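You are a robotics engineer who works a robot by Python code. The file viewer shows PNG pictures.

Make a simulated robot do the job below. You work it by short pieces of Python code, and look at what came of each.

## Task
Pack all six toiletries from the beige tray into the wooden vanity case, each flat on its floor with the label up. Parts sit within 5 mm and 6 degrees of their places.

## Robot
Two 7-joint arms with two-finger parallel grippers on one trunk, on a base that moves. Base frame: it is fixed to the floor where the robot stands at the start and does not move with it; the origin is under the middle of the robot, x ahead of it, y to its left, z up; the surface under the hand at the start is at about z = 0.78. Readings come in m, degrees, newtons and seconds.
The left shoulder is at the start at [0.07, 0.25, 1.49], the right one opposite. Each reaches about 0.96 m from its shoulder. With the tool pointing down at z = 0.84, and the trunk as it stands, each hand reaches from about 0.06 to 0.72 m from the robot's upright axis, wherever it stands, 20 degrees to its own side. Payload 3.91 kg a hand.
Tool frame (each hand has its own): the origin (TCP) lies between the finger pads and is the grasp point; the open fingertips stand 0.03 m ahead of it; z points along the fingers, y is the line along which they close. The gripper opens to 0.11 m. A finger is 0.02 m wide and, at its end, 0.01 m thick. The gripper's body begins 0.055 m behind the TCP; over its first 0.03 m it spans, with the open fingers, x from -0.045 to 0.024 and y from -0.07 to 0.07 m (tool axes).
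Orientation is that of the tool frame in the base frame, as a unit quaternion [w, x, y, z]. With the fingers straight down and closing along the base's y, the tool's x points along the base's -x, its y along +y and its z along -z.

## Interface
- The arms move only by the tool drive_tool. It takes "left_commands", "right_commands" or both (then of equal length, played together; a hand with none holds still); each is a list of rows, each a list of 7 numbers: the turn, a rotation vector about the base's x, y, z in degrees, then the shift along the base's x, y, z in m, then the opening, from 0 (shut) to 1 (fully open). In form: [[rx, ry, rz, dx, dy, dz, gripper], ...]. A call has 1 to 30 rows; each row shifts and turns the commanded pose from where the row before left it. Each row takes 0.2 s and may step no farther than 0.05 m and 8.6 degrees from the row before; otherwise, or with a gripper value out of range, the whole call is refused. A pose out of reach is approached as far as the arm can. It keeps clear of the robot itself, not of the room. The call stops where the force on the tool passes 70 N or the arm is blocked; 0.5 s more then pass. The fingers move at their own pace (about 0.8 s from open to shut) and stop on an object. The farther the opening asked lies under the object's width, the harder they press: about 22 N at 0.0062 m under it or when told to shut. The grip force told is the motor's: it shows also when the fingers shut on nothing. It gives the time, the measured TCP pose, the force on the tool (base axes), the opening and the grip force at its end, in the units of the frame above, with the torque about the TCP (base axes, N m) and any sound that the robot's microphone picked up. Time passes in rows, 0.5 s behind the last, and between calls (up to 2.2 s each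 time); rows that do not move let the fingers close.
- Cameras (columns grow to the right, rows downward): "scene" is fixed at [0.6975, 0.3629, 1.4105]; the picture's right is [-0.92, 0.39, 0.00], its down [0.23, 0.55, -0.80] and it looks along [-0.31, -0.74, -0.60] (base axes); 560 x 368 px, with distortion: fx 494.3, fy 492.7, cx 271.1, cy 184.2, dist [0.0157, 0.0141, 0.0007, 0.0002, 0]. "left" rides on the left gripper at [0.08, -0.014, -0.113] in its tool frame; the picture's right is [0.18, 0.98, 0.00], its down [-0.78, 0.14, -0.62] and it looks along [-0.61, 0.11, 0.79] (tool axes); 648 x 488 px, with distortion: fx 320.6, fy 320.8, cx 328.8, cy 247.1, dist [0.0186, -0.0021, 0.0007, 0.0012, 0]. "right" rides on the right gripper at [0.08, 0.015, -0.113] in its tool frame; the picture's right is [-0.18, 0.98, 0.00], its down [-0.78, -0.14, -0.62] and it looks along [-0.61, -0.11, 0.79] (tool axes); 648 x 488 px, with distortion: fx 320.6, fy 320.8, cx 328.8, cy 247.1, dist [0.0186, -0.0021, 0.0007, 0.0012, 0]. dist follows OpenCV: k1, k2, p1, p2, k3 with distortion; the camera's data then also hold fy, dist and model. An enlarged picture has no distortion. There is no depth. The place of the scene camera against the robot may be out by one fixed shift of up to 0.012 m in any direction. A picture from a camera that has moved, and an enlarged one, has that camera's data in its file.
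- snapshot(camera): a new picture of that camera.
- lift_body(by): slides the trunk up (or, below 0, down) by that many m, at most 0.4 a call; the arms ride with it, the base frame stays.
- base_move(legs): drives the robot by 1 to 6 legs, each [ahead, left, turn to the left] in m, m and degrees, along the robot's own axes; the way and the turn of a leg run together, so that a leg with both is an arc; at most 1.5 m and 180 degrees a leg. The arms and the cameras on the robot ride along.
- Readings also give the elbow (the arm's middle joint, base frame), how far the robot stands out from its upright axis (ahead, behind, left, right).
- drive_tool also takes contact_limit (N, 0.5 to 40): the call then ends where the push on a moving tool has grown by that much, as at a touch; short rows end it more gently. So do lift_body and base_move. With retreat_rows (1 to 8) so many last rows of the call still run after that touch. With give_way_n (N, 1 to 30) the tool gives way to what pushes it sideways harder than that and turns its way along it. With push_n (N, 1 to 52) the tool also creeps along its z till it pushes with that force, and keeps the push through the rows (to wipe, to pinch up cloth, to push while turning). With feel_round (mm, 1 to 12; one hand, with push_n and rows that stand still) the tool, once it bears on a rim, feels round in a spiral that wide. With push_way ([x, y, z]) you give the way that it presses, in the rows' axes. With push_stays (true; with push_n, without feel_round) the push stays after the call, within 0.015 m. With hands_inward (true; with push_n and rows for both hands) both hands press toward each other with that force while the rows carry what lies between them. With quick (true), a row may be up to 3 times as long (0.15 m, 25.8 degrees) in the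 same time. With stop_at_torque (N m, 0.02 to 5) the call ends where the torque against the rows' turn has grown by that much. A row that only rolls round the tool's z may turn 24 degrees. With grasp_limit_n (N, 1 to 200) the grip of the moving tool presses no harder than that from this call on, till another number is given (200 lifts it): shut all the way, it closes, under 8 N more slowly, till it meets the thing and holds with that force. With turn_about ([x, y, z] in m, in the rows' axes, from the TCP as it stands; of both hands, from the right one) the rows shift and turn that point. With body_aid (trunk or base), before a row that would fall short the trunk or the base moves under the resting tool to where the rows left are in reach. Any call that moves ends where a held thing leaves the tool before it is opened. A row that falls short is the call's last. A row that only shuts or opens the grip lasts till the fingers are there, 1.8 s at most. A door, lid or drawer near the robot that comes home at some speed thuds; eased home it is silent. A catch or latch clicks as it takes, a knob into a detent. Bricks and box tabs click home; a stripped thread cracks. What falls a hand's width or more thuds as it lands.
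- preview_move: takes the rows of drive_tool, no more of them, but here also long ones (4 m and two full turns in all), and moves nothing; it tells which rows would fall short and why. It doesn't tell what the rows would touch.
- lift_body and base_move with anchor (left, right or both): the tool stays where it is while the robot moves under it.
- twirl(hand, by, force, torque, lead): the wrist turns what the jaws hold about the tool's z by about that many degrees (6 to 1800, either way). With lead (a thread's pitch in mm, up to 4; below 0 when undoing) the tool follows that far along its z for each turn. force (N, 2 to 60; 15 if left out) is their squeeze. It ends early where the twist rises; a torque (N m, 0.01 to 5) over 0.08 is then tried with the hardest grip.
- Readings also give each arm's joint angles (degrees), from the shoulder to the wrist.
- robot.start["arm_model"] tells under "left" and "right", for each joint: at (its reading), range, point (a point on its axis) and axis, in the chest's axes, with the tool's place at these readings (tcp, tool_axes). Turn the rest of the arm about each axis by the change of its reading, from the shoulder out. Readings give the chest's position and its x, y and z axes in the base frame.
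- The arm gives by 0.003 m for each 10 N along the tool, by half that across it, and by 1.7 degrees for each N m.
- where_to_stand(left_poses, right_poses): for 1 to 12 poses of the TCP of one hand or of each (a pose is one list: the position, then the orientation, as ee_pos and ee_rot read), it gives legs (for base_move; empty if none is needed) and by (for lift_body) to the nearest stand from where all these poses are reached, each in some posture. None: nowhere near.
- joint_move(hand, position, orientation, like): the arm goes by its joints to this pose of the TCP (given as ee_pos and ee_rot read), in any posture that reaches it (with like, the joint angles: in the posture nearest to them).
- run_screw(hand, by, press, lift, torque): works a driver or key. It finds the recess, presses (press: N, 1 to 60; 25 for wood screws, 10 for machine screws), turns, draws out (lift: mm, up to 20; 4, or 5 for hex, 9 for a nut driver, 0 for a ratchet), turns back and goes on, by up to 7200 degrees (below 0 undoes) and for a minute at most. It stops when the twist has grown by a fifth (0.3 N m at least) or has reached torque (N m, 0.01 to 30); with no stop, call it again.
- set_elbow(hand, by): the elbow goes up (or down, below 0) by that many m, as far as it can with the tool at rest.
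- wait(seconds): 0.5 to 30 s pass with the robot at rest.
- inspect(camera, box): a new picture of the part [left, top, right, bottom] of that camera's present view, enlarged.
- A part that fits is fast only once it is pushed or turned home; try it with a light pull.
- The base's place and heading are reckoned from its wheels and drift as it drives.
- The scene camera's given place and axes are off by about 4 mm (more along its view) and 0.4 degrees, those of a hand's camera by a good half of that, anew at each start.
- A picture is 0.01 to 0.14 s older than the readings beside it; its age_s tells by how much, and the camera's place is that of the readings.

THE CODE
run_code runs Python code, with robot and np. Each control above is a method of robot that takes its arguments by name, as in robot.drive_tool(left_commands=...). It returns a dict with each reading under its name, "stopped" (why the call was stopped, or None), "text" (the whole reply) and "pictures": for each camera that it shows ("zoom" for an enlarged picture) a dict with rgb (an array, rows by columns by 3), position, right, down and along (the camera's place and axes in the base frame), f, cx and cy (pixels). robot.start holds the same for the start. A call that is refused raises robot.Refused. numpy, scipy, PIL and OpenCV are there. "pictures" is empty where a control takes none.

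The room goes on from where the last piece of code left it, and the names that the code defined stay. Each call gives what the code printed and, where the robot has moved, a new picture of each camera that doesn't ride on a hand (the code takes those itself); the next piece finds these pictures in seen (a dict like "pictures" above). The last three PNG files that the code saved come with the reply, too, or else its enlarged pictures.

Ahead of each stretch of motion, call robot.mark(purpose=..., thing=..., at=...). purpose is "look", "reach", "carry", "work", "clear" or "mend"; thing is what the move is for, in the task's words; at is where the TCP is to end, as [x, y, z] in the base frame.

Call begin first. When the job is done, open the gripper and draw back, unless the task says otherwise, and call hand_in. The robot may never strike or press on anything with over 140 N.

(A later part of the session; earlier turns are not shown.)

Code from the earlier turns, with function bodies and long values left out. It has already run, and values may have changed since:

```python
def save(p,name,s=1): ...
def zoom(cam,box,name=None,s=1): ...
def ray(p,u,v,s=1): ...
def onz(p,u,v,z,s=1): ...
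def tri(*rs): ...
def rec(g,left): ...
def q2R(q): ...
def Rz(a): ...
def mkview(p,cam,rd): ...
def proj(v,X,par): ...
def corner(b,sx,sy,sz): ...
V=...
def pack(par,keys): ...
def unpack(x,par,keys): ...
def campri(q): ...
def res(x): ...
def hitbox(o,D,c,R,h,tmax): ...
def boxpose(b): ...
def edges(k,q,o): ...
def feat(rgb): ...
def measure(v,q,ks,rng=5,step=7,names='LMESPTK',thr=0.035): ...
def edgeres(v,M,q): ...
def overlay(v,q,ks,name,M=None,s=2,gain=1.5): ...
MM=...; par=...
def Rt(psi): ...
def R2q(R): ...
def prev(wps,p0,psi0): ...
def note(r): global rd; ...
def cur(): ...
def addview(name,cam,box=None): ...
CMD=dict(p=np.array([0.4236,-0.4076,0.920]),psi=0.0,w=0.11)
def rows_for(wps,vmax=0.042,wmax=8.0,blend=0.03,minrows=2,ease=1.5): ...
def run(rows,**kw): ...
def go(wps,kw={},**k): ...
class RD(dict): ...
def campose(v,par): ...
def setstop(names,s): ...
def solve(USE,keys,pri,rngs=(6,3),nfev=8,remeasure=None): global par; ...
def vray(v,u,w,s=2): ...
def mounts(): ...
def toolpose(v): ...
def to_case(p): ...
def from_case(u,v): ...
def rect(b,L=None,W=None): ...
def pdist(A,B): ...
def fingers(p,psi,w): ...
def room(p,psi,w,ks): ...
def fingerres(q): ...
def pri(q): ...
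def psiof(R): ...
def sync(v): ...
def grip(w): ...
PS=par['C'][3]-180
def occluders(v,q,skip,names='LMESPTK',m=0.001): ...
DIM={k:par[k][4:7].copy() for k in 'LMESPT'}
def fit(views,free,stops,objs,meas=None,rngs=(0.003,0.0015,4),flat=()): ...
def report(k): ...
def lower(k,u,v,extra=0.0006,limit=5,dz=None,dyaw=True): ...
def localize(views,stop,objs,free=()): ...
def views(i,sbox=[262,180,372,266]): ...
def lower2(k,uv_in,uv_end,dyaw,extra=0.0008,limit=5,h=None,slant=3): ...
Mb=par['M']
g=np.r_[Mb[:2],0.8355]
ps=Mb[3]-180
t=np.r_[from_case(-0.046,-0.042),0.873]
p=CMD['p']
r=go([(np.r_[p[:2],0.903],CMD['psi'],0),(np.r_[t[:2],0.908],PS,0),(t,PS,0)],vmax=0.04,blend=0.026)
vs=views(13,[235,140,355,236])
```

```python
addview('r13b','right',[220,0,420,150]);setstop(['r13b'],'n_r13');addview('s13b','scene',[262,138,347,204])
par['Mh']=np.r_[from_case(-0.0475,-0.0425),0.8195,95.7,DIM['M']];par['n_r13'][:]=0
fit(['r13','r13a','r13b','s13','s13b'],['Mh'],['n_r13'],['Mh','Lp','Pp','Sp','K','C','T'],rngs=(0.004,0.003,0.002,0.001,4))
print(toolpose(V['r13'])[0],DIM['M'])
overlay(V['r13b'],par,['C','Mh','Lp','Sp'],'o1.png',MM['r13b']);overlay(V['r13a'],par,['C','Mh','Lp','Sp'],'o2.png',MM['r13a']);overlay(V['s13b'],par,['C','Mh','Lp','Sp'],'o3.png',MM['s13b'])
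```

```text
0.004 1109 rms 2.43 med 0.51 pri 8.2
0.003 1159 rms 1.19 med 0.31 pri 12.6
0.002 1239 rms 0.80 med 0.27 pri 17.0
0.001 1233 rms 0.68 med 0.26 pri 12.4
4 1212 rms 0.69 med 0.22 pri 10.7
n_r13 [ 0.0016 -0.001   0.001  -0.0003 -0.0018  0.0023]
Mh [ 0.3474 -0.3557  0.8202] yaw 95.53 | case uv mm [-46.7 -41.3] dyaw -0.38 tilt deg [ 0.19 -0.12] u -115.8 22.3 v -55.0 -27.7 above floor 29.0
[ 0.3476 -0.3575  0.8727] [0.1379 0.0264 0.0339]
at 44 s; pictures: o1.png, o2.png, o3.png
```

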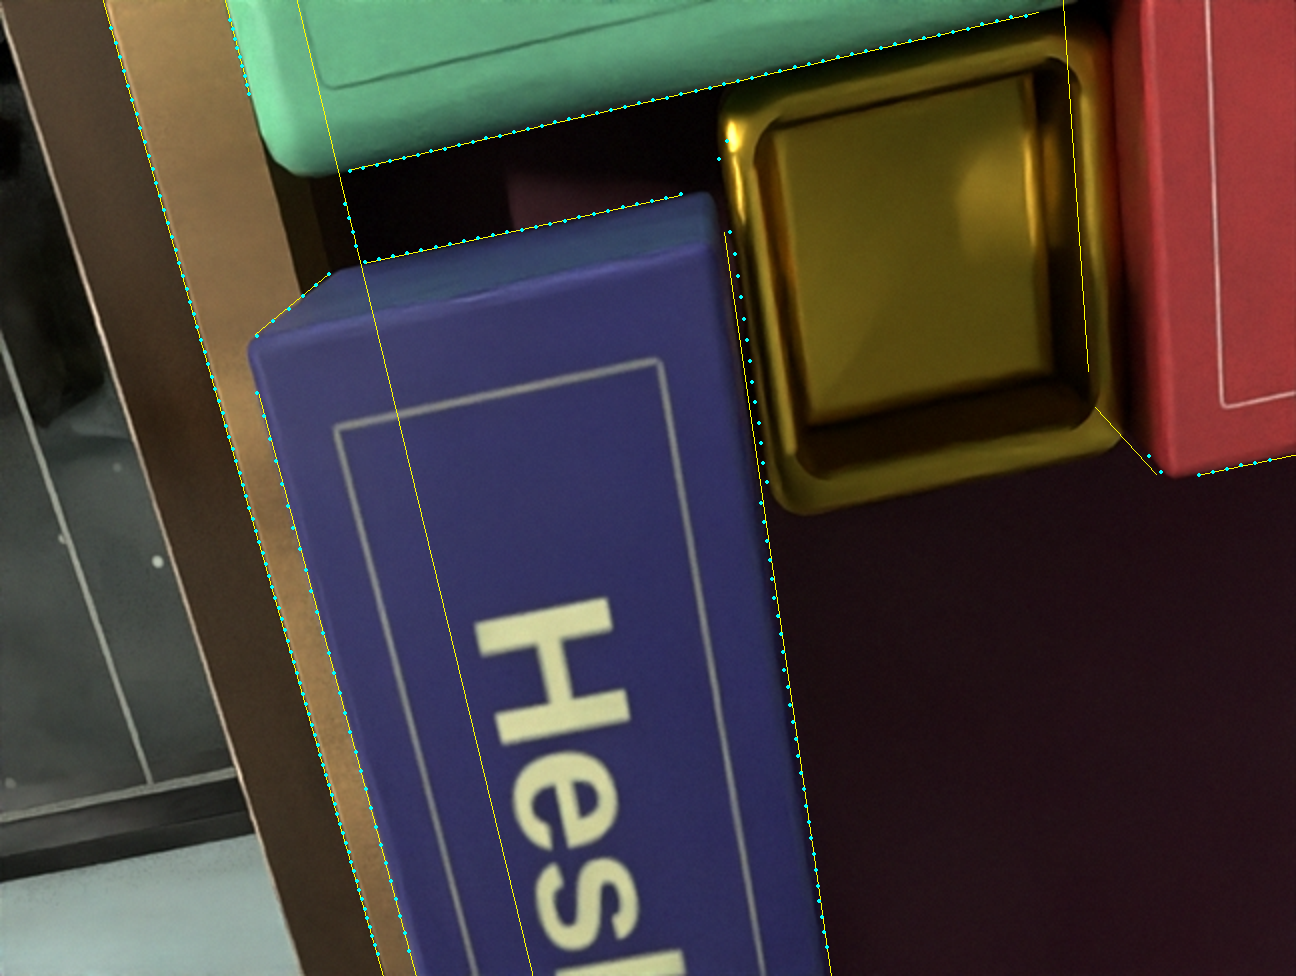

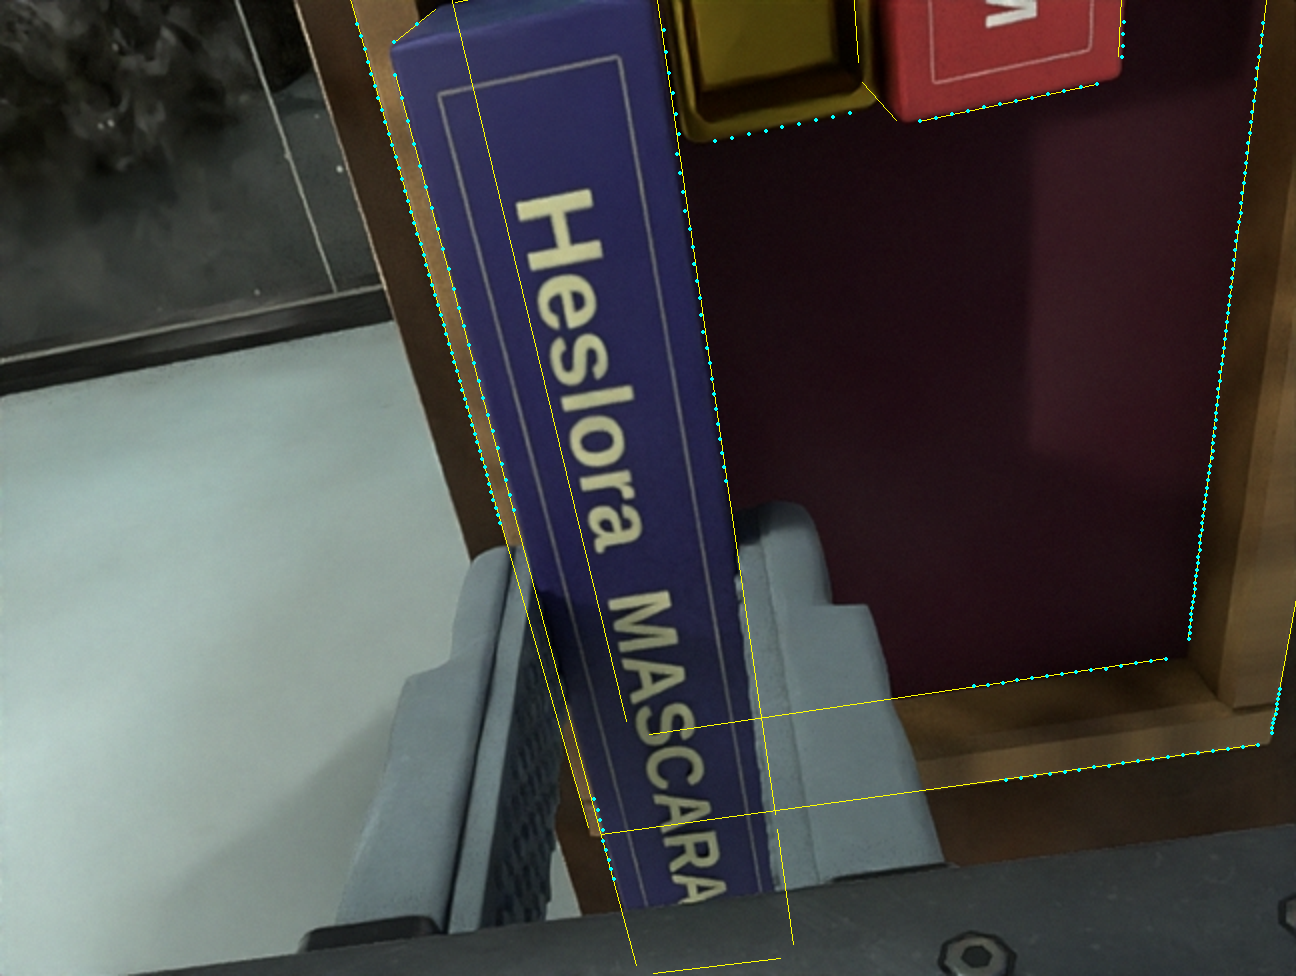

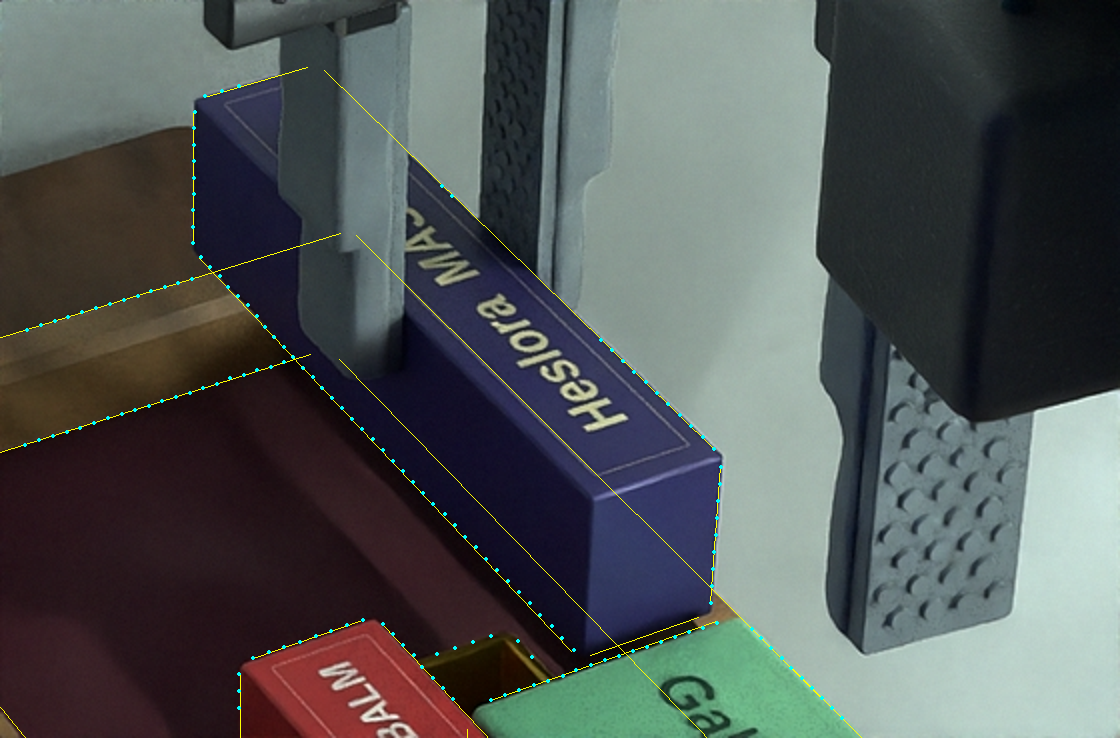

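```python
r=lower2('Mh',(-0.0421,-0.0421),(-0.0421,-0.0427),0.33,extra=0.001,slant=2)
vs=views(14,[235,140,355,236]);addview('r14b','right',[220,0,420,150]);setstop(['r14b'],'n_r14')
par['Mp']=par['Mh'].copy();par['Mp'][:2]=from_case(-0.0421,-0.0427);par['Mp'][2]=par['C'][2]+par['I'][2];par['Mp'][3]=par['C'][3]
fit(vs+['r14b'],['Mp'],['n_r14'],['Mp','Lp','Pp','Sp','K','C','T'],rngs=(0.003,0.002,0.001,4))
overlay(V['r14'],par,['C','Mp','Lp','Sp'],'o2.png',MM['r14']);overlay(V['s14'],par,['C','Mp','Lp','Sp'],'o3.png',MM['s14'])
```

```text
corr [-0.0012  0.0045] [-0.0006 -0.0001] 0.33 0.029996657321806387
t 45.6 stop None pos [0.3455, -0.352, 0.8436] psi -83.84 zaxis [-0.0013 -0.0015 -1.    ] F [0.5, -0.2, 0.7] Tq [-0.01, -0.01, 0.01] w 0.0252 21.6 
   joints [-16.4, 5.9, 11.0, 110.1, 8.6, -94.8, 75.6] elbow [-0.022, -0.292, 1.0233] chest [0.0038, -0.0003, 1.4092] []
   rows 8 cmd {'p': array([ 0.3448, -0.3506,  0.843 ]), 'psi': np.float64(-83.75356196221705), 'w': np.float64(0.0)}
0.003 921 rms 3.56 med 0.23 pri 38.6
0.002 939 rms 3.37 med 0.25 pri 80.0
0.001 947 rms 3.39 med 0.24 pri 88.1
4 987 rms 3.43 med 0.25 pri 58.9
n_r14 [-0.0006  0.0011 -0.0001 -0.0122 -0.0042  0.0017]
Mp [ 0.345  -0.3512  0.7908] yaw 96.14 | case uv mm [-42.  -43.3] dyaw 0.22 tilt deg [0.63 0.38] u -111.0 27.0 v -56.8 -29.8 above floor -0.4
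at 46 s; pictures: scene, o2.png, o3.png
```

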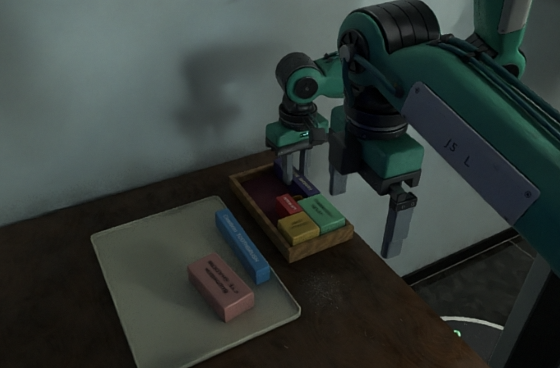

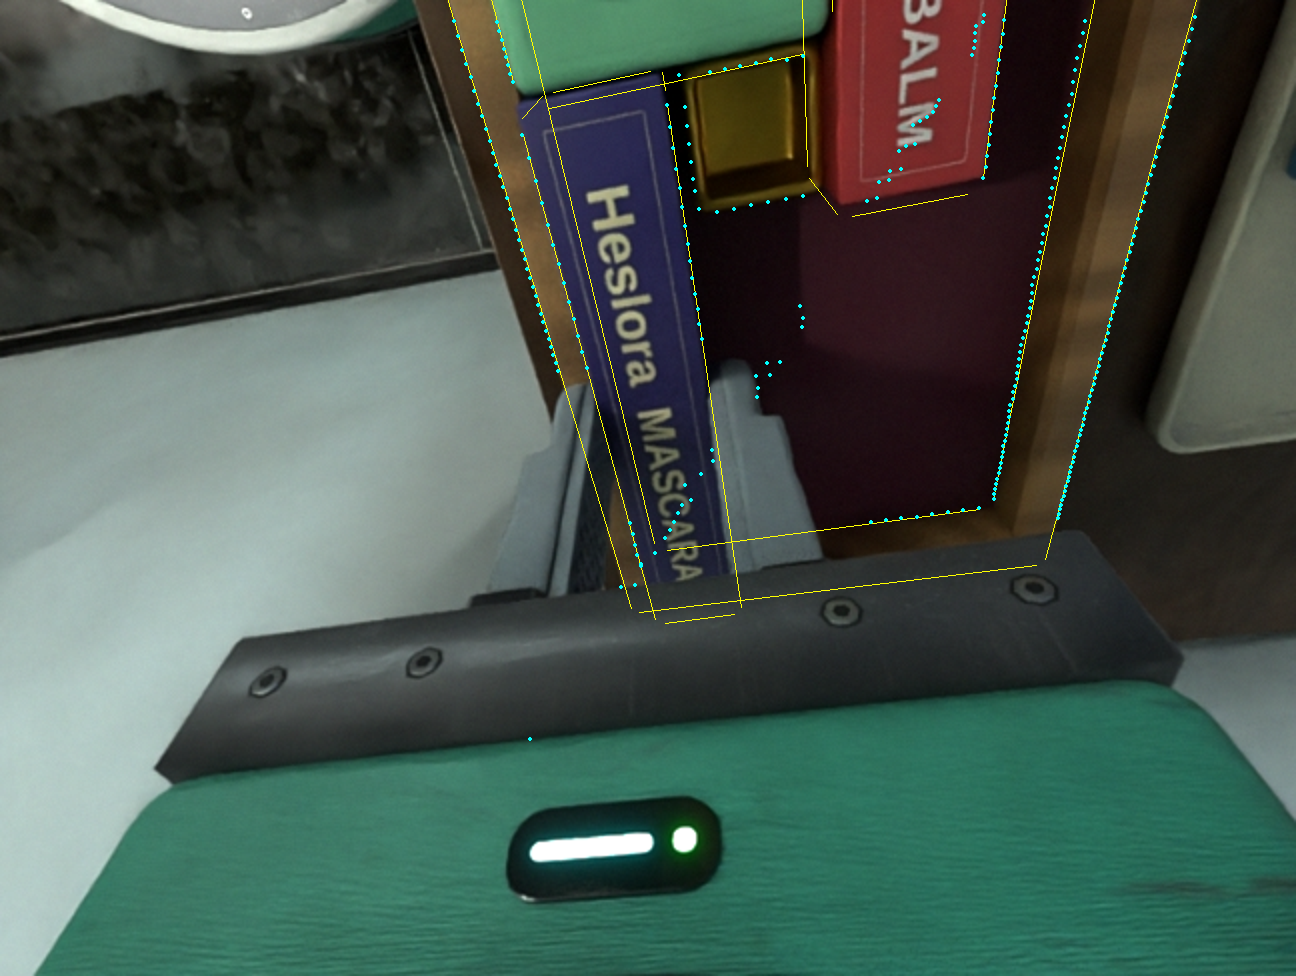

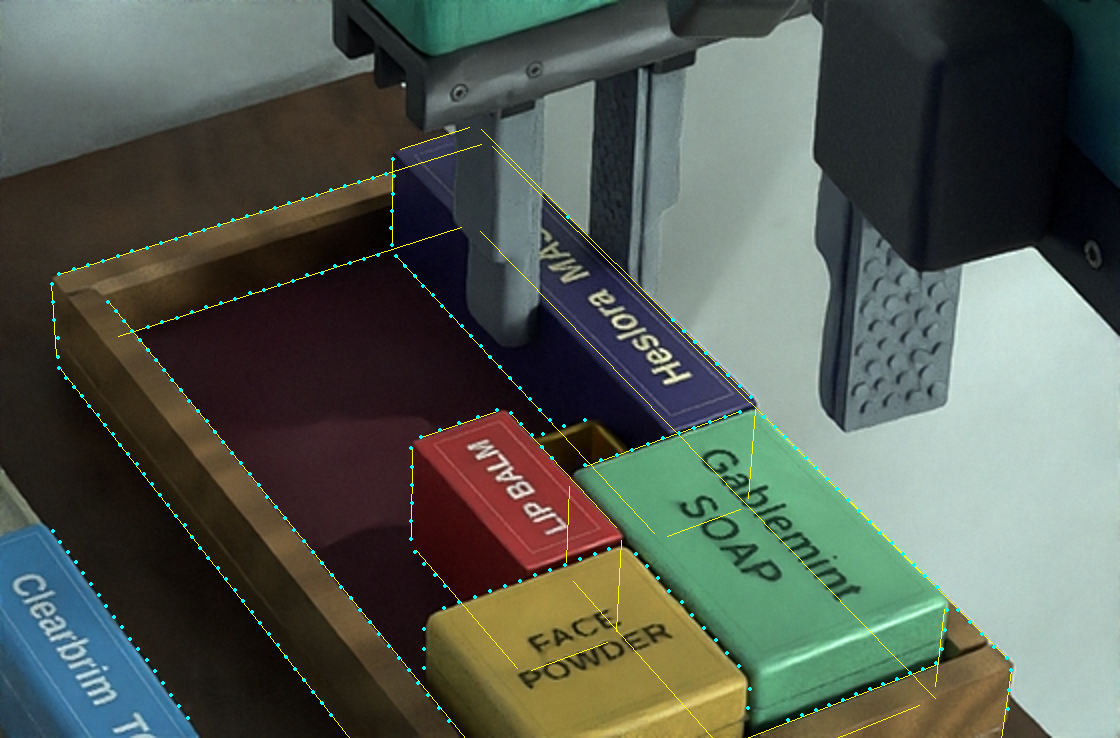

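```python
_edges=edges
def measure_ok(v,q,A,B):
    o,R=campose(v,q);Y=(np.array([A,B])-o)@R
    return (Y[:,2]>0.02).all() and ('dist' not in v or (np.hypot(Y[:,0],Y[:,1])/Y[:,2]<1.7).all())
_measure=measure
def measure(v,q,ks,*a,**k):
    M=_measure(v,q,ks,*a,**k);o,_=campose(v,q);out=[]
    for m in M:
        e={x[0]:x for x in edges(m[0],q,o)}[m[1]]
        if measure_ok(v,q,e[1],e[2]): out.append(m)
    return out
CMD['p']=np.array([0.3452,-0.3522,0.8435])
robot.mark(purpose='clear',thing='mascara',at=[CMD['p'][0],CMD['p'][1],0.88])
r=grip(0.035)
Tb=par['T'];g=np.r_[Tb[:2],0.835];ps=Tb[3]-180
room(g,ps,0.04,['T','E','C'])
robot.mark(purpose='reach',thing='toothbrush',at=g.tolist())
p=CMD['p'].copy()
r=go([(np.r_[p[:2],0.886],CMD['psi'],0.035),(np.r_[g[:2],0.886],ps,0.04),(np.r_[g[:2],0.864],ps,0.04)],blend=0.024)
vs=views(15,[180,195,300,290]);addview('s15c','scene',[235,145,355,241])
localize(vs[:2],'n_r15',['T','E','C'])
par['Mp'][2]=par['C'][2]+par['I'][2];par['Mp'][7:]=0
fit(['s15c','r15'],['Sp','Pp','Lp','Mp'],[],['Sp','Pp','Lp','Mp','K','C'],flat=['Sp','Pp','Lp','Mp'],rngs=(0.0015,3))
overlay(V['r15'],par,['T','E','C','Sp','Pp','Lp','Mp'],'o1.png');overlay(V['s15'],par,['E','T'],'o2.png');overlay(V['s15c'],par,['C','K','Sp','Pp','Lp','Mp'],'o3.png',MM['s15c'])
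```

```text
t 46.2 stop None pos [0.3445, -0.3515, 0.8423] psi -83.84 zaxis [-0.0013 -0.0015 -1.    ] F [-0.2, -0.9, 0.7] Tq [0.02, 0.0, -0.04] w 0.0353 0.1 
   joints [-16.3, 5.9, 11.0, 110.0, 8.6, -94.8, 75.6] elbow [-0.022, -0.292, 1.0233] chest [0.0039, -0.0005, 1.4091] []
{'T': [np.float64(6.8), np.float64(6.8)], 'E': [np.float64(70.7), np.float64(20.4)], 'C': [np.float64(28.8), np.float64(79.8)]}
t 48.2 stop None pos [0.5034, -0.233, 0.8638] psi -84.32 zaxis [-0.0055 -0.0031 -1.    ] F [-0.4, -0.3, -0.2] Tq [-0.01, 0.03, 0.0] w 0.0393 0.2 
   joints [6.3, -1.4, -1.2, 93.1, -1.4, -99.5, 85.4] elbow [0.1351, -0.2405, 1.013] chest [0.0044, -0.0002, 1.4094] []
   rows 8 cmd {'p': array([ 0.5034, -0.2336,  0.864 ]), 'psi': np.float64(-84.39730077398292), 'w': np.float64(0.04)}
0.002 448 rms 0.59 med 0.20 pri 2.7
4 465 rms 0.74 med 0.20 pri 2.6
n_r15 [ 0.0002 -0.0007  0.001  -0.0005  0.0004  0.0008]
est [ 0.5035 -0.233   0.8643] read [0.5034, -0.233, 0.8638] cmd [ 0.5034 -0.2336  0.864 ] psi -84.3057972093479 -84.39730077398292
0.0015 349 rms 0.64 med 0.23 pri 0.8
3 348 rms 0.69 med 0.21 pri 0.5
Sp [ 0.3481 -0.2393  0.7912] yaw 95.93 | case uv mm [ 69.  -28.7] dyaw 0.02 tilt deg [-0.  0.] u 27.7 110.3 v -55.9 -1.4 above floor 0.0
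Pp [ 0.4012 -0.2187  0.7912] yaw 95.82 | case uv mm [84.  26.3] dyaw -0.10 tilt deg [0. 0.] u 56.7 111.3 v -1.0 53.6 above floor 0.1
Lp [ 0.3929 -0.2766  0.7912] yaw 96.70 | case uv mm [27.2 12. ] dyaw 0.78 tilt deg [-0.  0.] u -0.1 54.6 v -1.5 25.5 above floor 0.0
Mp [ 0.3456 -0.3513  0.7912] yaw 96.16 | case uv mm [-42.1 -42.7] dyaw 0.25 tilt deg [0. 0.] u -111.1 26.9 v -56.2 -29.2 above floor -0.0
at 48 s; pictures: scene, o1.png, o2.png, o3.png
```

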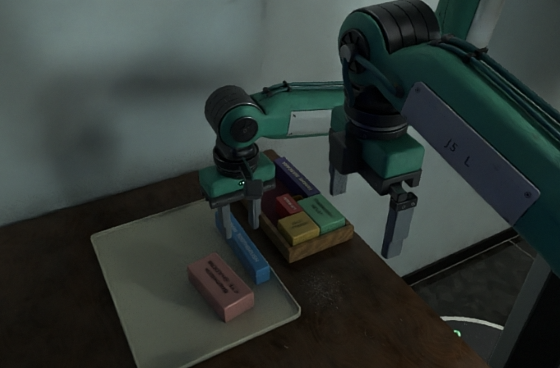

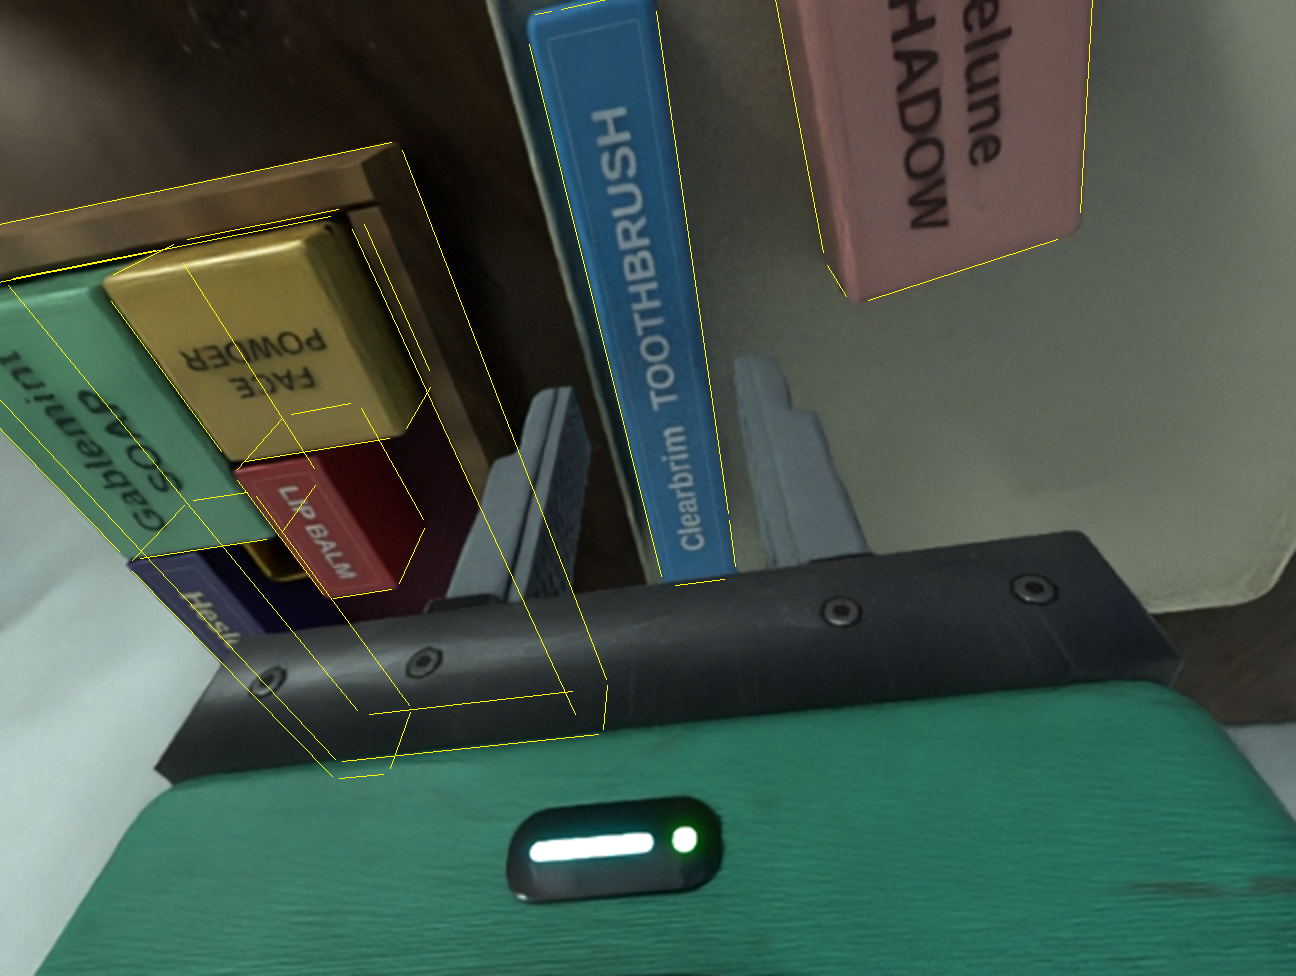

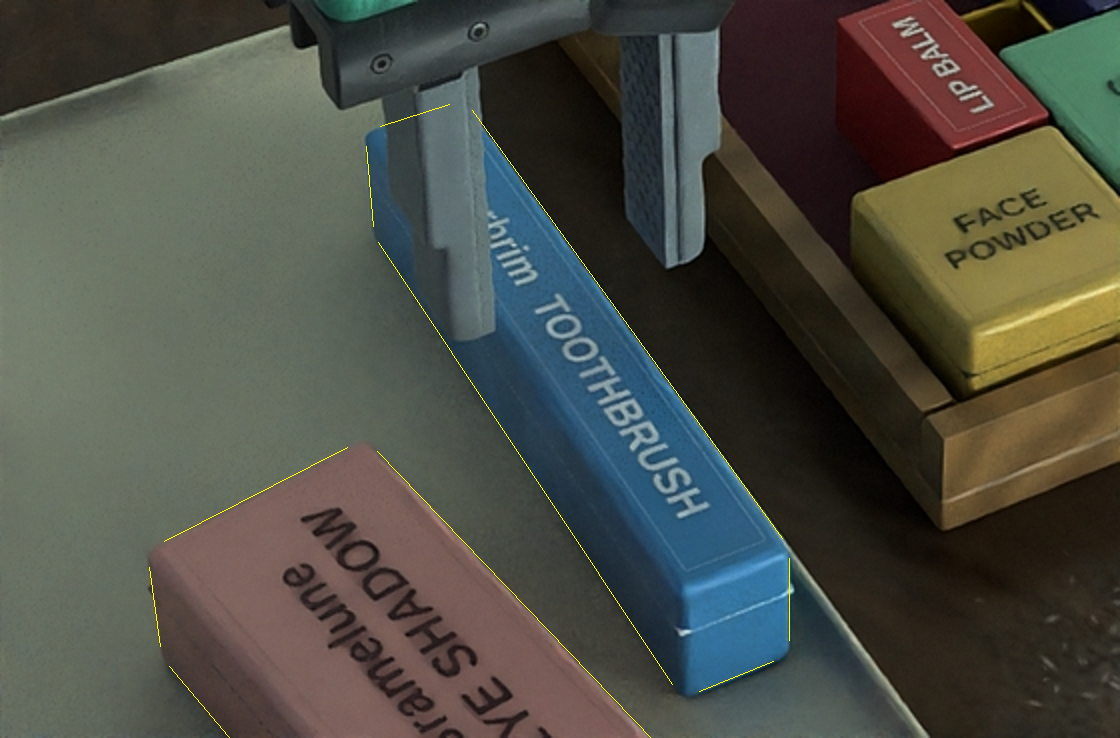

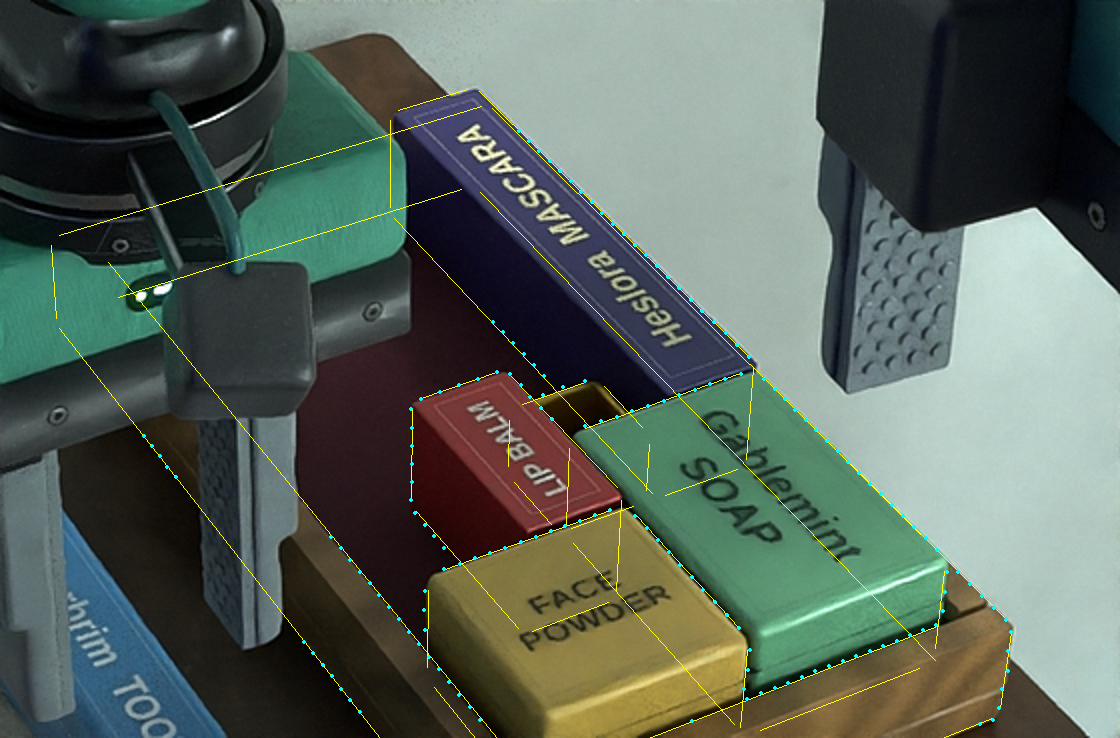

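```python
r=go([(g+[0,0,0.0005],ps,0.04)],vmax=0.014)
assert abs(r['right_ee_pos'][2]-g[2])<0.003 and abs(r['right_wrist_force'][2])<3
r=grip(0.0)
assert 0.022<r['right_grip_width']<0.029
t=np.r_[from_case(-0.031,0.0432),0.872]
robot.mark(purpose='carry',thing='toothbrush',at=[t[0],t[1],0.843])
p=CMD['p']
r=go([(np.r_[p[:2],0.90],CMD['psi'],0),(np.r_[t[:2],0.902],PS,0),(t,PS,0)],vmax=0.03,blend=0.022)
vs=views(16,[215,150,335,256]);addview('r16b','right',[200,0,440,180]);setstop(['r16b'],'n_r16')
par['Th']=np.r_[CMD['p'][:2],CMD['p'][2]-0.0525,CMD['psi']+180,DIM['T']]
fit(vs+['r16b'],['Th'],['n_r16'],['Th','Mp','Lp','Pp','Sp','K','C'],rngs=(0.004,0.003,0.002,0.001,4))
overlay(V['r16'],par,['C','Th','Mp','Lp','Pp'],'o2.png',MM['r16']);overlay(V['s16'],par,['C','Th','Mp','Lp','Pp'],'o3.png',MM['s16'])
```

```text
t 49.5 stop None pos [0.5027, -0.2334, 0.8339] psi -84.32 zaxis [-0.0055 -0.0031 -1.    ] F [-0.1, -0.4, 0.6] Tq [0.01, 0.0, 0.0] w 0.0393 0.1 
   joints [5.9, -1.4, -0.9, 89.1, -1.4, -95.0, 85.3] elbow [0.1335, -0.24, 1.0104] chest [0.0048, 0.0, 1.4093] []
   rows 4 cmd {'p': array([ 0.5034, -0.2336,  0.8355]), 'psi': np.float64(-84.39730077398292), 'w': np.float64(0.04)}
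t 50.0 stop None pos [0.5027, -0.2334, 0.8341] psi -84.89 zaxis [-0.007  -0.0017 -1.    ] F [-0.2, -0.1, 0.0] Tq [-0.04, -0.03, -0.03] w 0.0259 21.6 
   joints [5.9, -1.6, -0.8, 89.1, -1.6, -95.1, 85.6] elbow [0.1309, -0.2407, 1.0122] chest [0.0039, -0.0005, 1.4094] []
t 52.3 stop None pos [0.4286, -0.3318, 0.8708] psi -84.32 zaxis [-0.0043  0.0012 -1.    ] F [-0.1, 0.2, 0.1] Tq [-0.02, 0.0, -0.01] w 0.0259 21.6 
   joints [-4.0, 5.6, 7.4, 104.4, 6.2, -101.1, 78.5] elbow [0.0627, -0.2912, 1.0099] chest [0.0036, -0.001, 1.4094] []
   rows 9 cmd {'p': array([ 0.4299, -0.3314,  0.872 ]), 'psi': np.float64(-84.08356196221705), 'w': np.float64(0.0)}
0.004 860 rms 1.18 med 0.25 pri 24.9
0.003 858 rms 1.18 med 0.25 pri 25.7
0.002 870 rms 1.21 med 0.25 pri 29.2
0.001 855 rms 0.62 med 0.18 pri 20.5
4 856 rms 0.72 med 0.18 pri 15.4
n_r16 [-0.0004 -0.0008  0.0008  0.0012 -0.0055  0.0014]
Th [ 0.429  -0.3314  0.8207] yaw 95.77 | case uv mm [-30.9  42.4] dyaw -0.15 tilt deg [-1.46  0.45] u -113.7 51.8 v 28.9 55.8 above floor 29.5
at 52 s; pictures: scene, o2.png, o3.png
```

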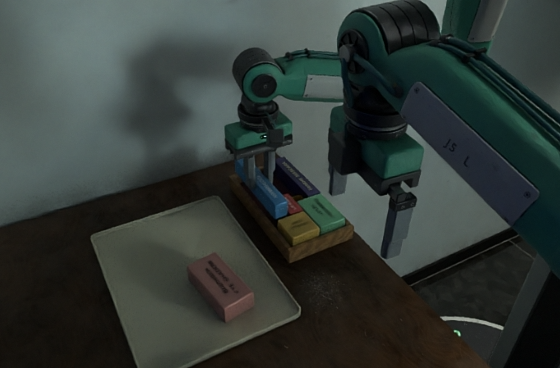

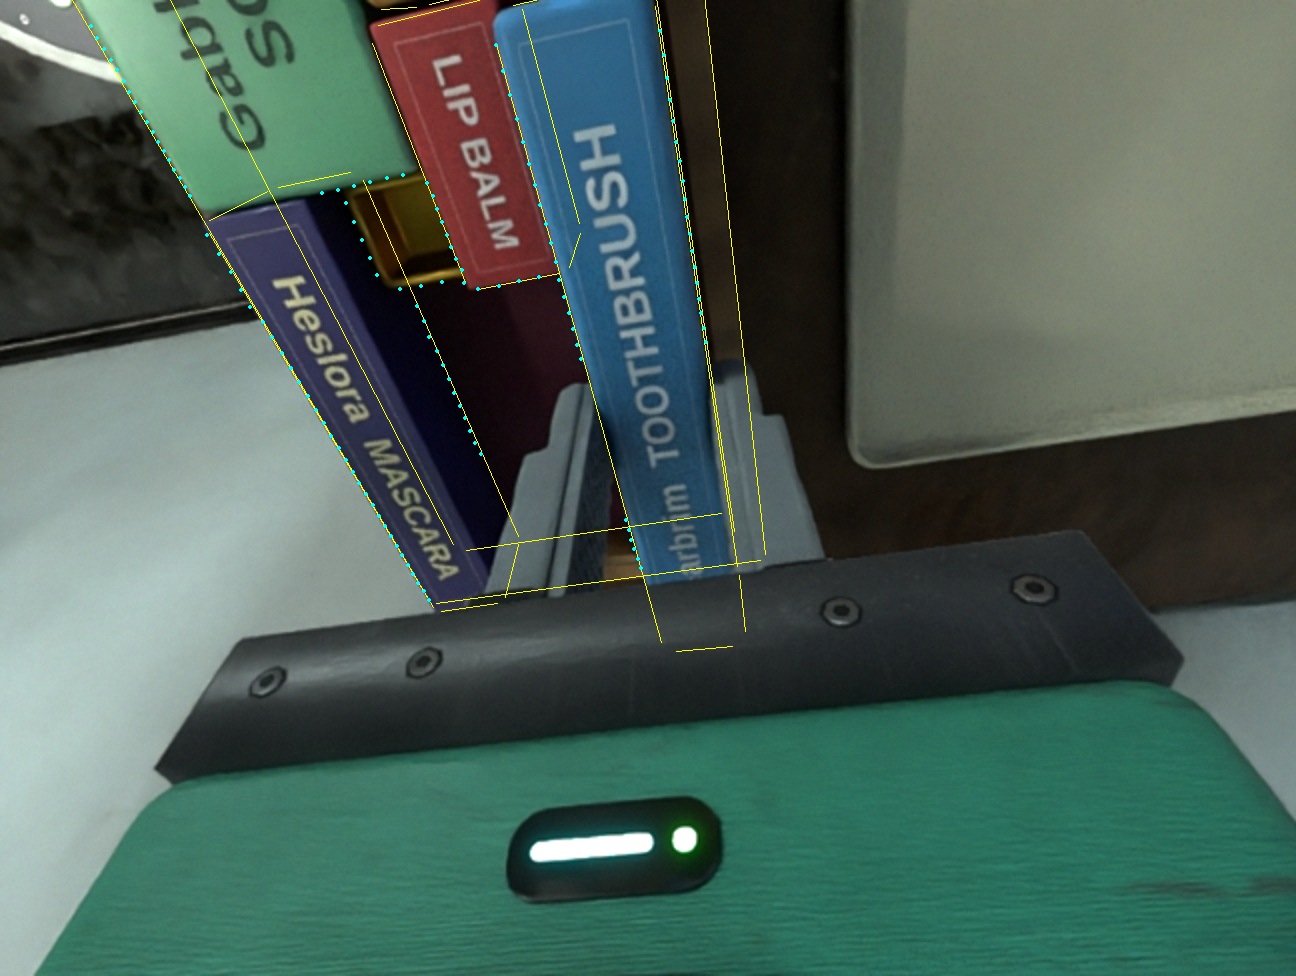

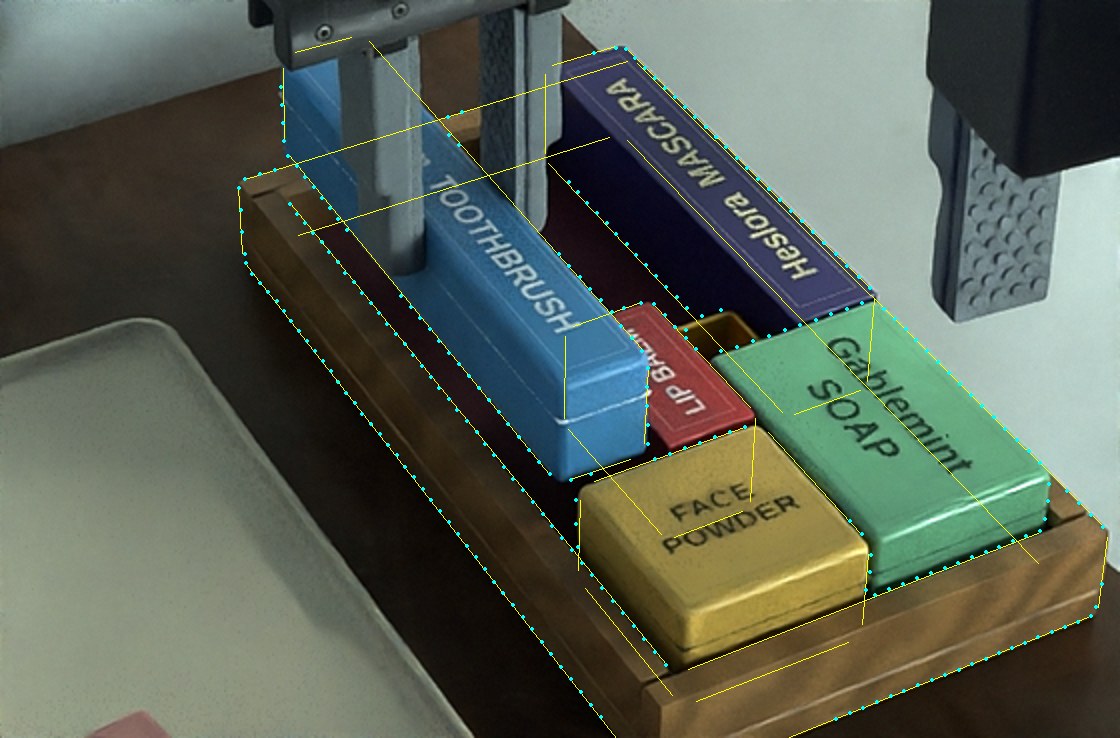

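```python
r=lower2('Th',(-0.0276,0.0417),(-0.0276,0.0428),0.1,extra=0.0008,slant=2)
vs=views(17,[215,150,335,256]);addview('r17b','right',[200,0,440,180]);setstop(['r17b'],'n_r17')
par['Tp']=par['Th'].copy();par['Tp'][:2]=from_case(-0.0276,0.0425);par['Tp'][2]=par['C'][2]+par['I'][2];par['Tp'][3]=par['C'][3];par['Tp'][7:]=0
fit(vs+['r17b'],['Tp'],['n_r17'],['Tp','Mp','Lp','Pp','Sp','K','C'],rngs=(0.003,0.002,0.001,4))
overlay(V['r17'],par,['C','Tp','Mp','Lp','Pp'],'o2.png',MM['r17']);overlay(V['s17'],par,['C','Tp','Mp','Lp','Pp'],'o3.png',MM['s17'])
```

```text
corr [-0.001   0.0033] [0.0011 0.0001] 0.1 0.030278596399359058
t 54.9 stop stopped in row 9 (right hand): the force on the tool changed by as much as was asked; the commanded pose now lies on the row's line, as far along as the tool got pos [0.4301, -0.3284, 0.8424] psi -84.32 zaxis [-0.0042 -0.0016 -1.    ] F [0.3, -0.5, 0.0] Tq [-0.01, 0.0, 0.02] w 0.0259 21.8 
   joints [-4.4, 5.0, 7.0, 100.4, 5.4, -96.6, 78.3] elbow [0.059, -0.2847, 1.0098] chest [0.0034, -0.001, 1.4094] []
   rows 9 cmd {'p': array([ 0.43  , -0.328 ,  0.8417]), 'psi': np.float64(-83.98356196221705), 'w': np.float64(0.0)}
time_s: 54.9
left_ee_pos: [0.4247, -0.0094, 1.0375]
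left_ee_rot: [-0.001, 0.0, 1.0, 0.001]
left_wrist_force: [0.2, -0.3, -0.4]
left_ft_torque: [0.0, 0.01, 0.01]
left_grip_width: 0.1099
left_finger_force: 0.2
left_joint angles: [46.2, 16.6, -72.4, 110.6, 50.8, -105.3, 81.9]
left_elbow: [0.3534, 0.3465, 1.1451]
right_ee_pos: [0.4301, -0.3284, 0.8424]
right_ee_rot: [-0.001, 0.671, 0.741, -0.002]
right_wrist_force: [0.3, -0.5, 0.0]
right_ft_torque: [-0.01, 0.0, 0.02]
right_grip_width: 0.0259
right_finger_force: 21.8
right_joint angles: [-4.4, 5.0, 7.0, 100.4, 5.4, -96.6, 78.3]
right_elbow: [0.059, -0.2847, 1.0098]
right joints allow a turn about the tool's z of: [60.0, -310.0]
trunk travel left (down, up): [-0.845, 0.095]
robot x, y, heading: [0.0024, 0.0005, 0.1]
stands out: [0.488, 0.29, 0.415, 0.375]
chest position: [0.0034, -0.001, 1.4094]
chest axes: [[1.0, 0.0, -0.0027], [0.0, 1.0, 0.0005], [0.0027, -0.0005, 1.0]]
stopped in row 9 (right hand): the force on the tool changed by as much as was asked; the commanded pose now lies on the row's line, as far along as the tool got
0.003 696 rms 0.81 med 0.17 pri 12.5
0.002 645 rms 1.00 med 0.29 pri 37.6
0.001 697 rms 0.94 med 0.25 pri 37.9
4 647 rms 0.86 med 0.22 pri 18.6
n_r17 [-0.0009 -0.002   0.0012  0.0012 -0.0045  0.0013]
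Tp [ 0.4289 -0.3279  0.7912] yaw 95.58 | case uv mm [-27.5  42.6] dyaw -0.34 tilt deg [ 0.05 -1.13] u -110.3 55.3 v 28.8 56.3 above floor -0.0
at 55 s; pictures: scene, o2.png, o3.png
```

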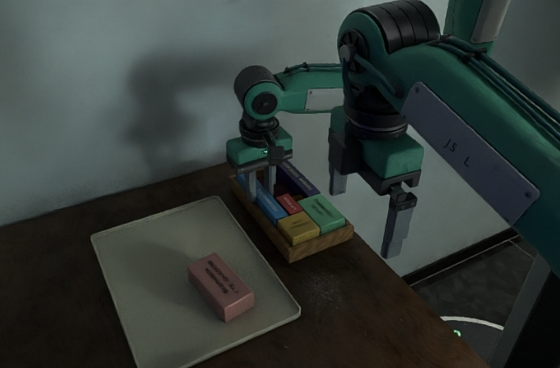

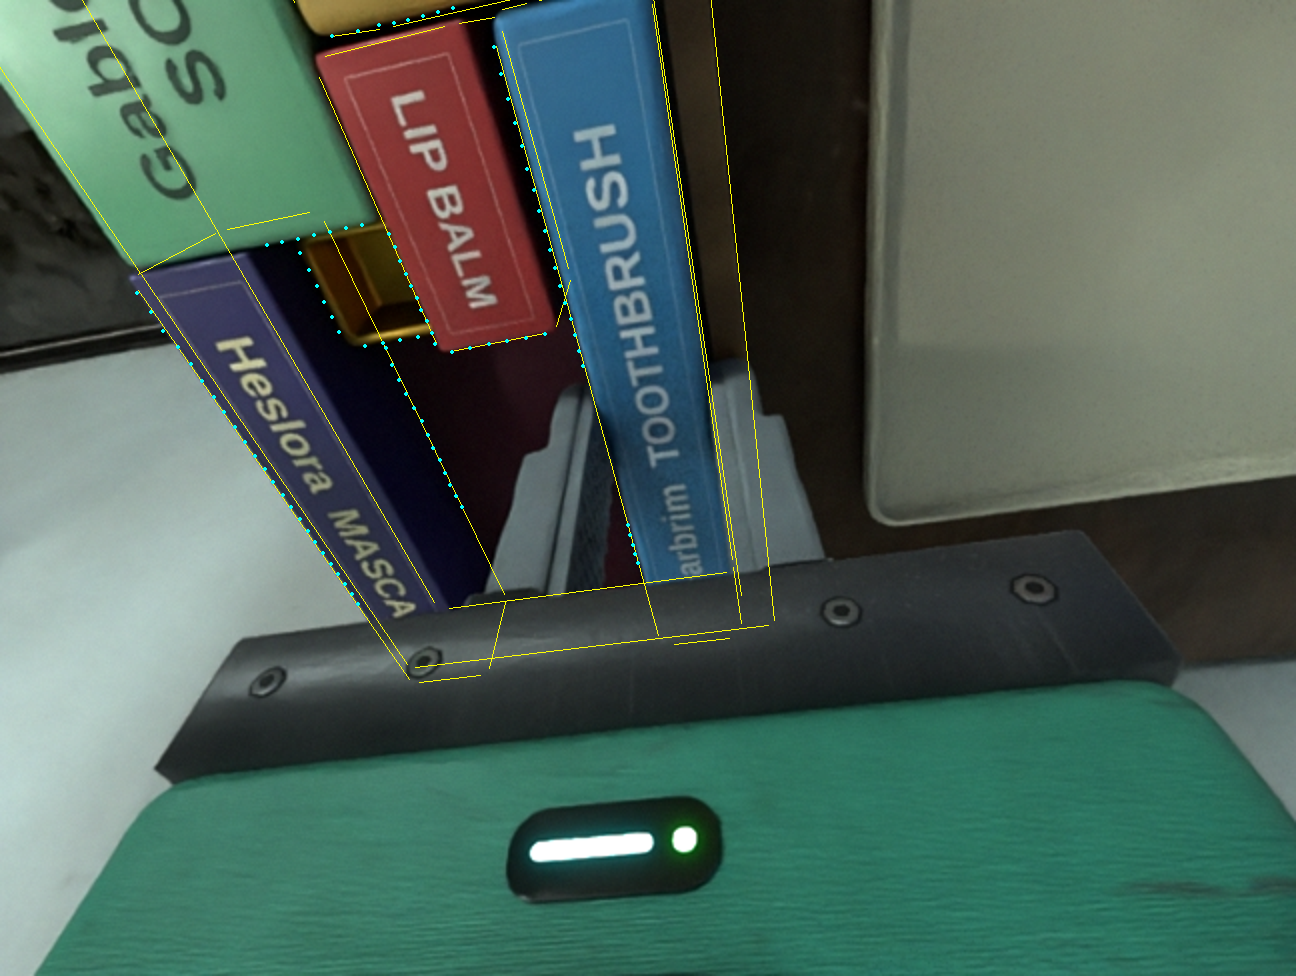

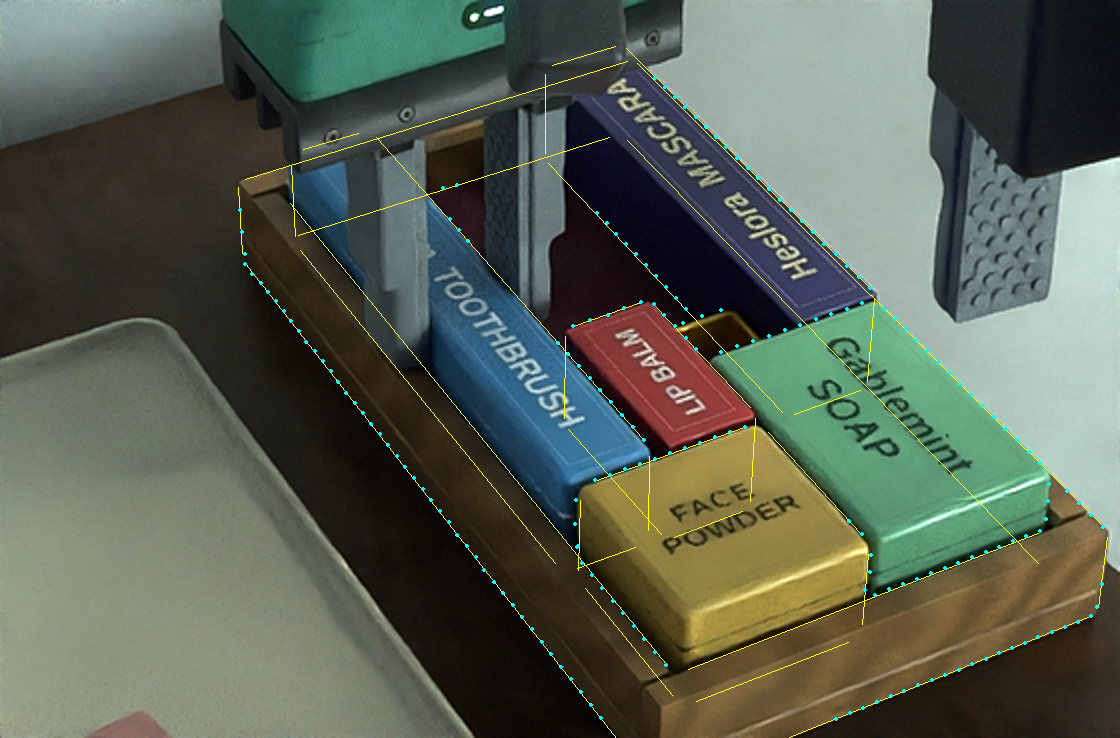

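```python
CMD['p']=np.array([0.4295,-0.3284,0.8425]);CMD['psi']=-84.2
robot.mark(purpose='clear',thing='toothbrush',at=[CMD['p'][0],CMD['p'][1],0.88])
r=grip(0.035)
Eb=par['E'];g=np.r_[Eb[:2],Eb[2]+0.034+0.03-0.007];ps=Eb[3]-180
robot.mark(purpose='reach',thing='eye shadow',at=g.tolist())
p=CMD['p'].copy()
r=go([(np.r_[p[:2],0.886],CMD['psi'],0.035),(np.r_[g[:2],0.886],ps,0.068),(np.r_[g[:2],0.864],ps,0.068)],blend=0.024)
vs=views(18,[160,235,290,335]);addview('s18c','scene',[225,150,355,262]);addview('s18d','scene',[228,150,328,222])
localize(vs[:2],'n_r18',['E','C'])
par['Tp'][2]=par['C'][2]+par['I'][2];par['Tp'][7:]=0
IN=['Sp','Pp','Lp','Mp','Tp']
fit(['s18c','s18d'],IN,[],IN+['K','C'],flat=IN,rngs=(0.0015,3))
overlay(V['r18'],par,['E'],'o1.png');overlay(V['s18'],par,['E'],'o2.png');overlay(V['s18d'],par,['C','K']+IN,'o3.png',MM['s18d'])
```

```text
t 55.5 stop None pos [0.4301, -0.3284, 0.8425] psi -84.32 zaxis [-0.0043  0.0012 -1.    ] F [-0.6, 0.0, 0.2] Tq [-0.02, 0.0, -0.01] w 0.0349 0.1 
   joints [-4.4, 5.0, 7.0, 100.4, 5.5, -96.7, 78.3] elbow [0.059, -0.2847, 1.0098] chest [0.0035, -0.001, 1.4094] []
t 57.7 stop None pos [0.5665, -0.1598, 0.8636] psi -74.72 zaxis [-0.0024 -0.0032 -1.    ] F [-0.3, 0.3, -1.1] Tq [0.01, -0.02, 0.0] w 0.068 0.1 
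   joints [15.8, -5.2, -7.4, 80.4, -3.1, -96.8, 82.9] elbow [0.1954, -0.2125, 1.0334] chest [0.0043, -0.0005, 1.4098] []
   rows 9 cmd {'p': array([ 0.5659, -0.158 ,  0.864 ]), 'psi': np.float64(-74.89023653284028), 'w': np.float64(0.068)}
0.002 199 rms 0.33 med 0.15 pri 4.1
4 251 rms 0.51 med 0.19 pri 7.8
n_r18 [ 0.0009 -0.0006  0.0015 -0.0009 -0.0025  0.0001]
est [ 0.5655 -0.1584  0.8642] read [0.5665, -0.1598, 0.8636] cmd [ 0.5659 -0.158   0.864 ] psi -74.67979325947617 -74.89023653284028
0.0015 376 rms 0.74 med 0.14 pri 0.2
3 392 rms 0.64 med 0.15 pri 0.1
Sp [ 0.3481 -0.2393  0.7912] yaw 95.97 | case uv mm [ 69.  -28.7] dyaw 0.05 tilt deg [-0.  0.] u 27.6 110.3 v -55.9 -1.4 above floor 0.0
Pp [ 0.4015 -0.2188  0.7913] yaw 95.79 | case uv mm [83.9 26.6] dyaw -0.12 tilt deg [-0. -0.] u 56.6 111.2 v -0.7 53.9 above floor 0.1
Lp [ 0.393  -0.2765  0.7912] yaw 96.62 | case uv mm [27.4 12.1] dyaw 0.70 tilt deg [0. 0.] u 0.1 54.7 v -1.3 25.6 above floor 0.0
Mp [ 0.3455 -0.3511  0.7912] yaw 96.09 | case uv mm [-42.  -42.8] dyaw 0.18 tilt deg [0. 0.] u -111.0 27.0 v -56.2 -29.4 above floor -0.0
Tp [ 0.4292 -0.3279  0.7912] yaw 96.28 | case uv mm [-27.5  42.9] dyaw 0.36 tilt deg [ 0. -0.] u -110.3 55.3 v 29.1 56.6 above floor -0.0
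at 58 s; pictures: scene, o1.png, o2.png, o3.png
```

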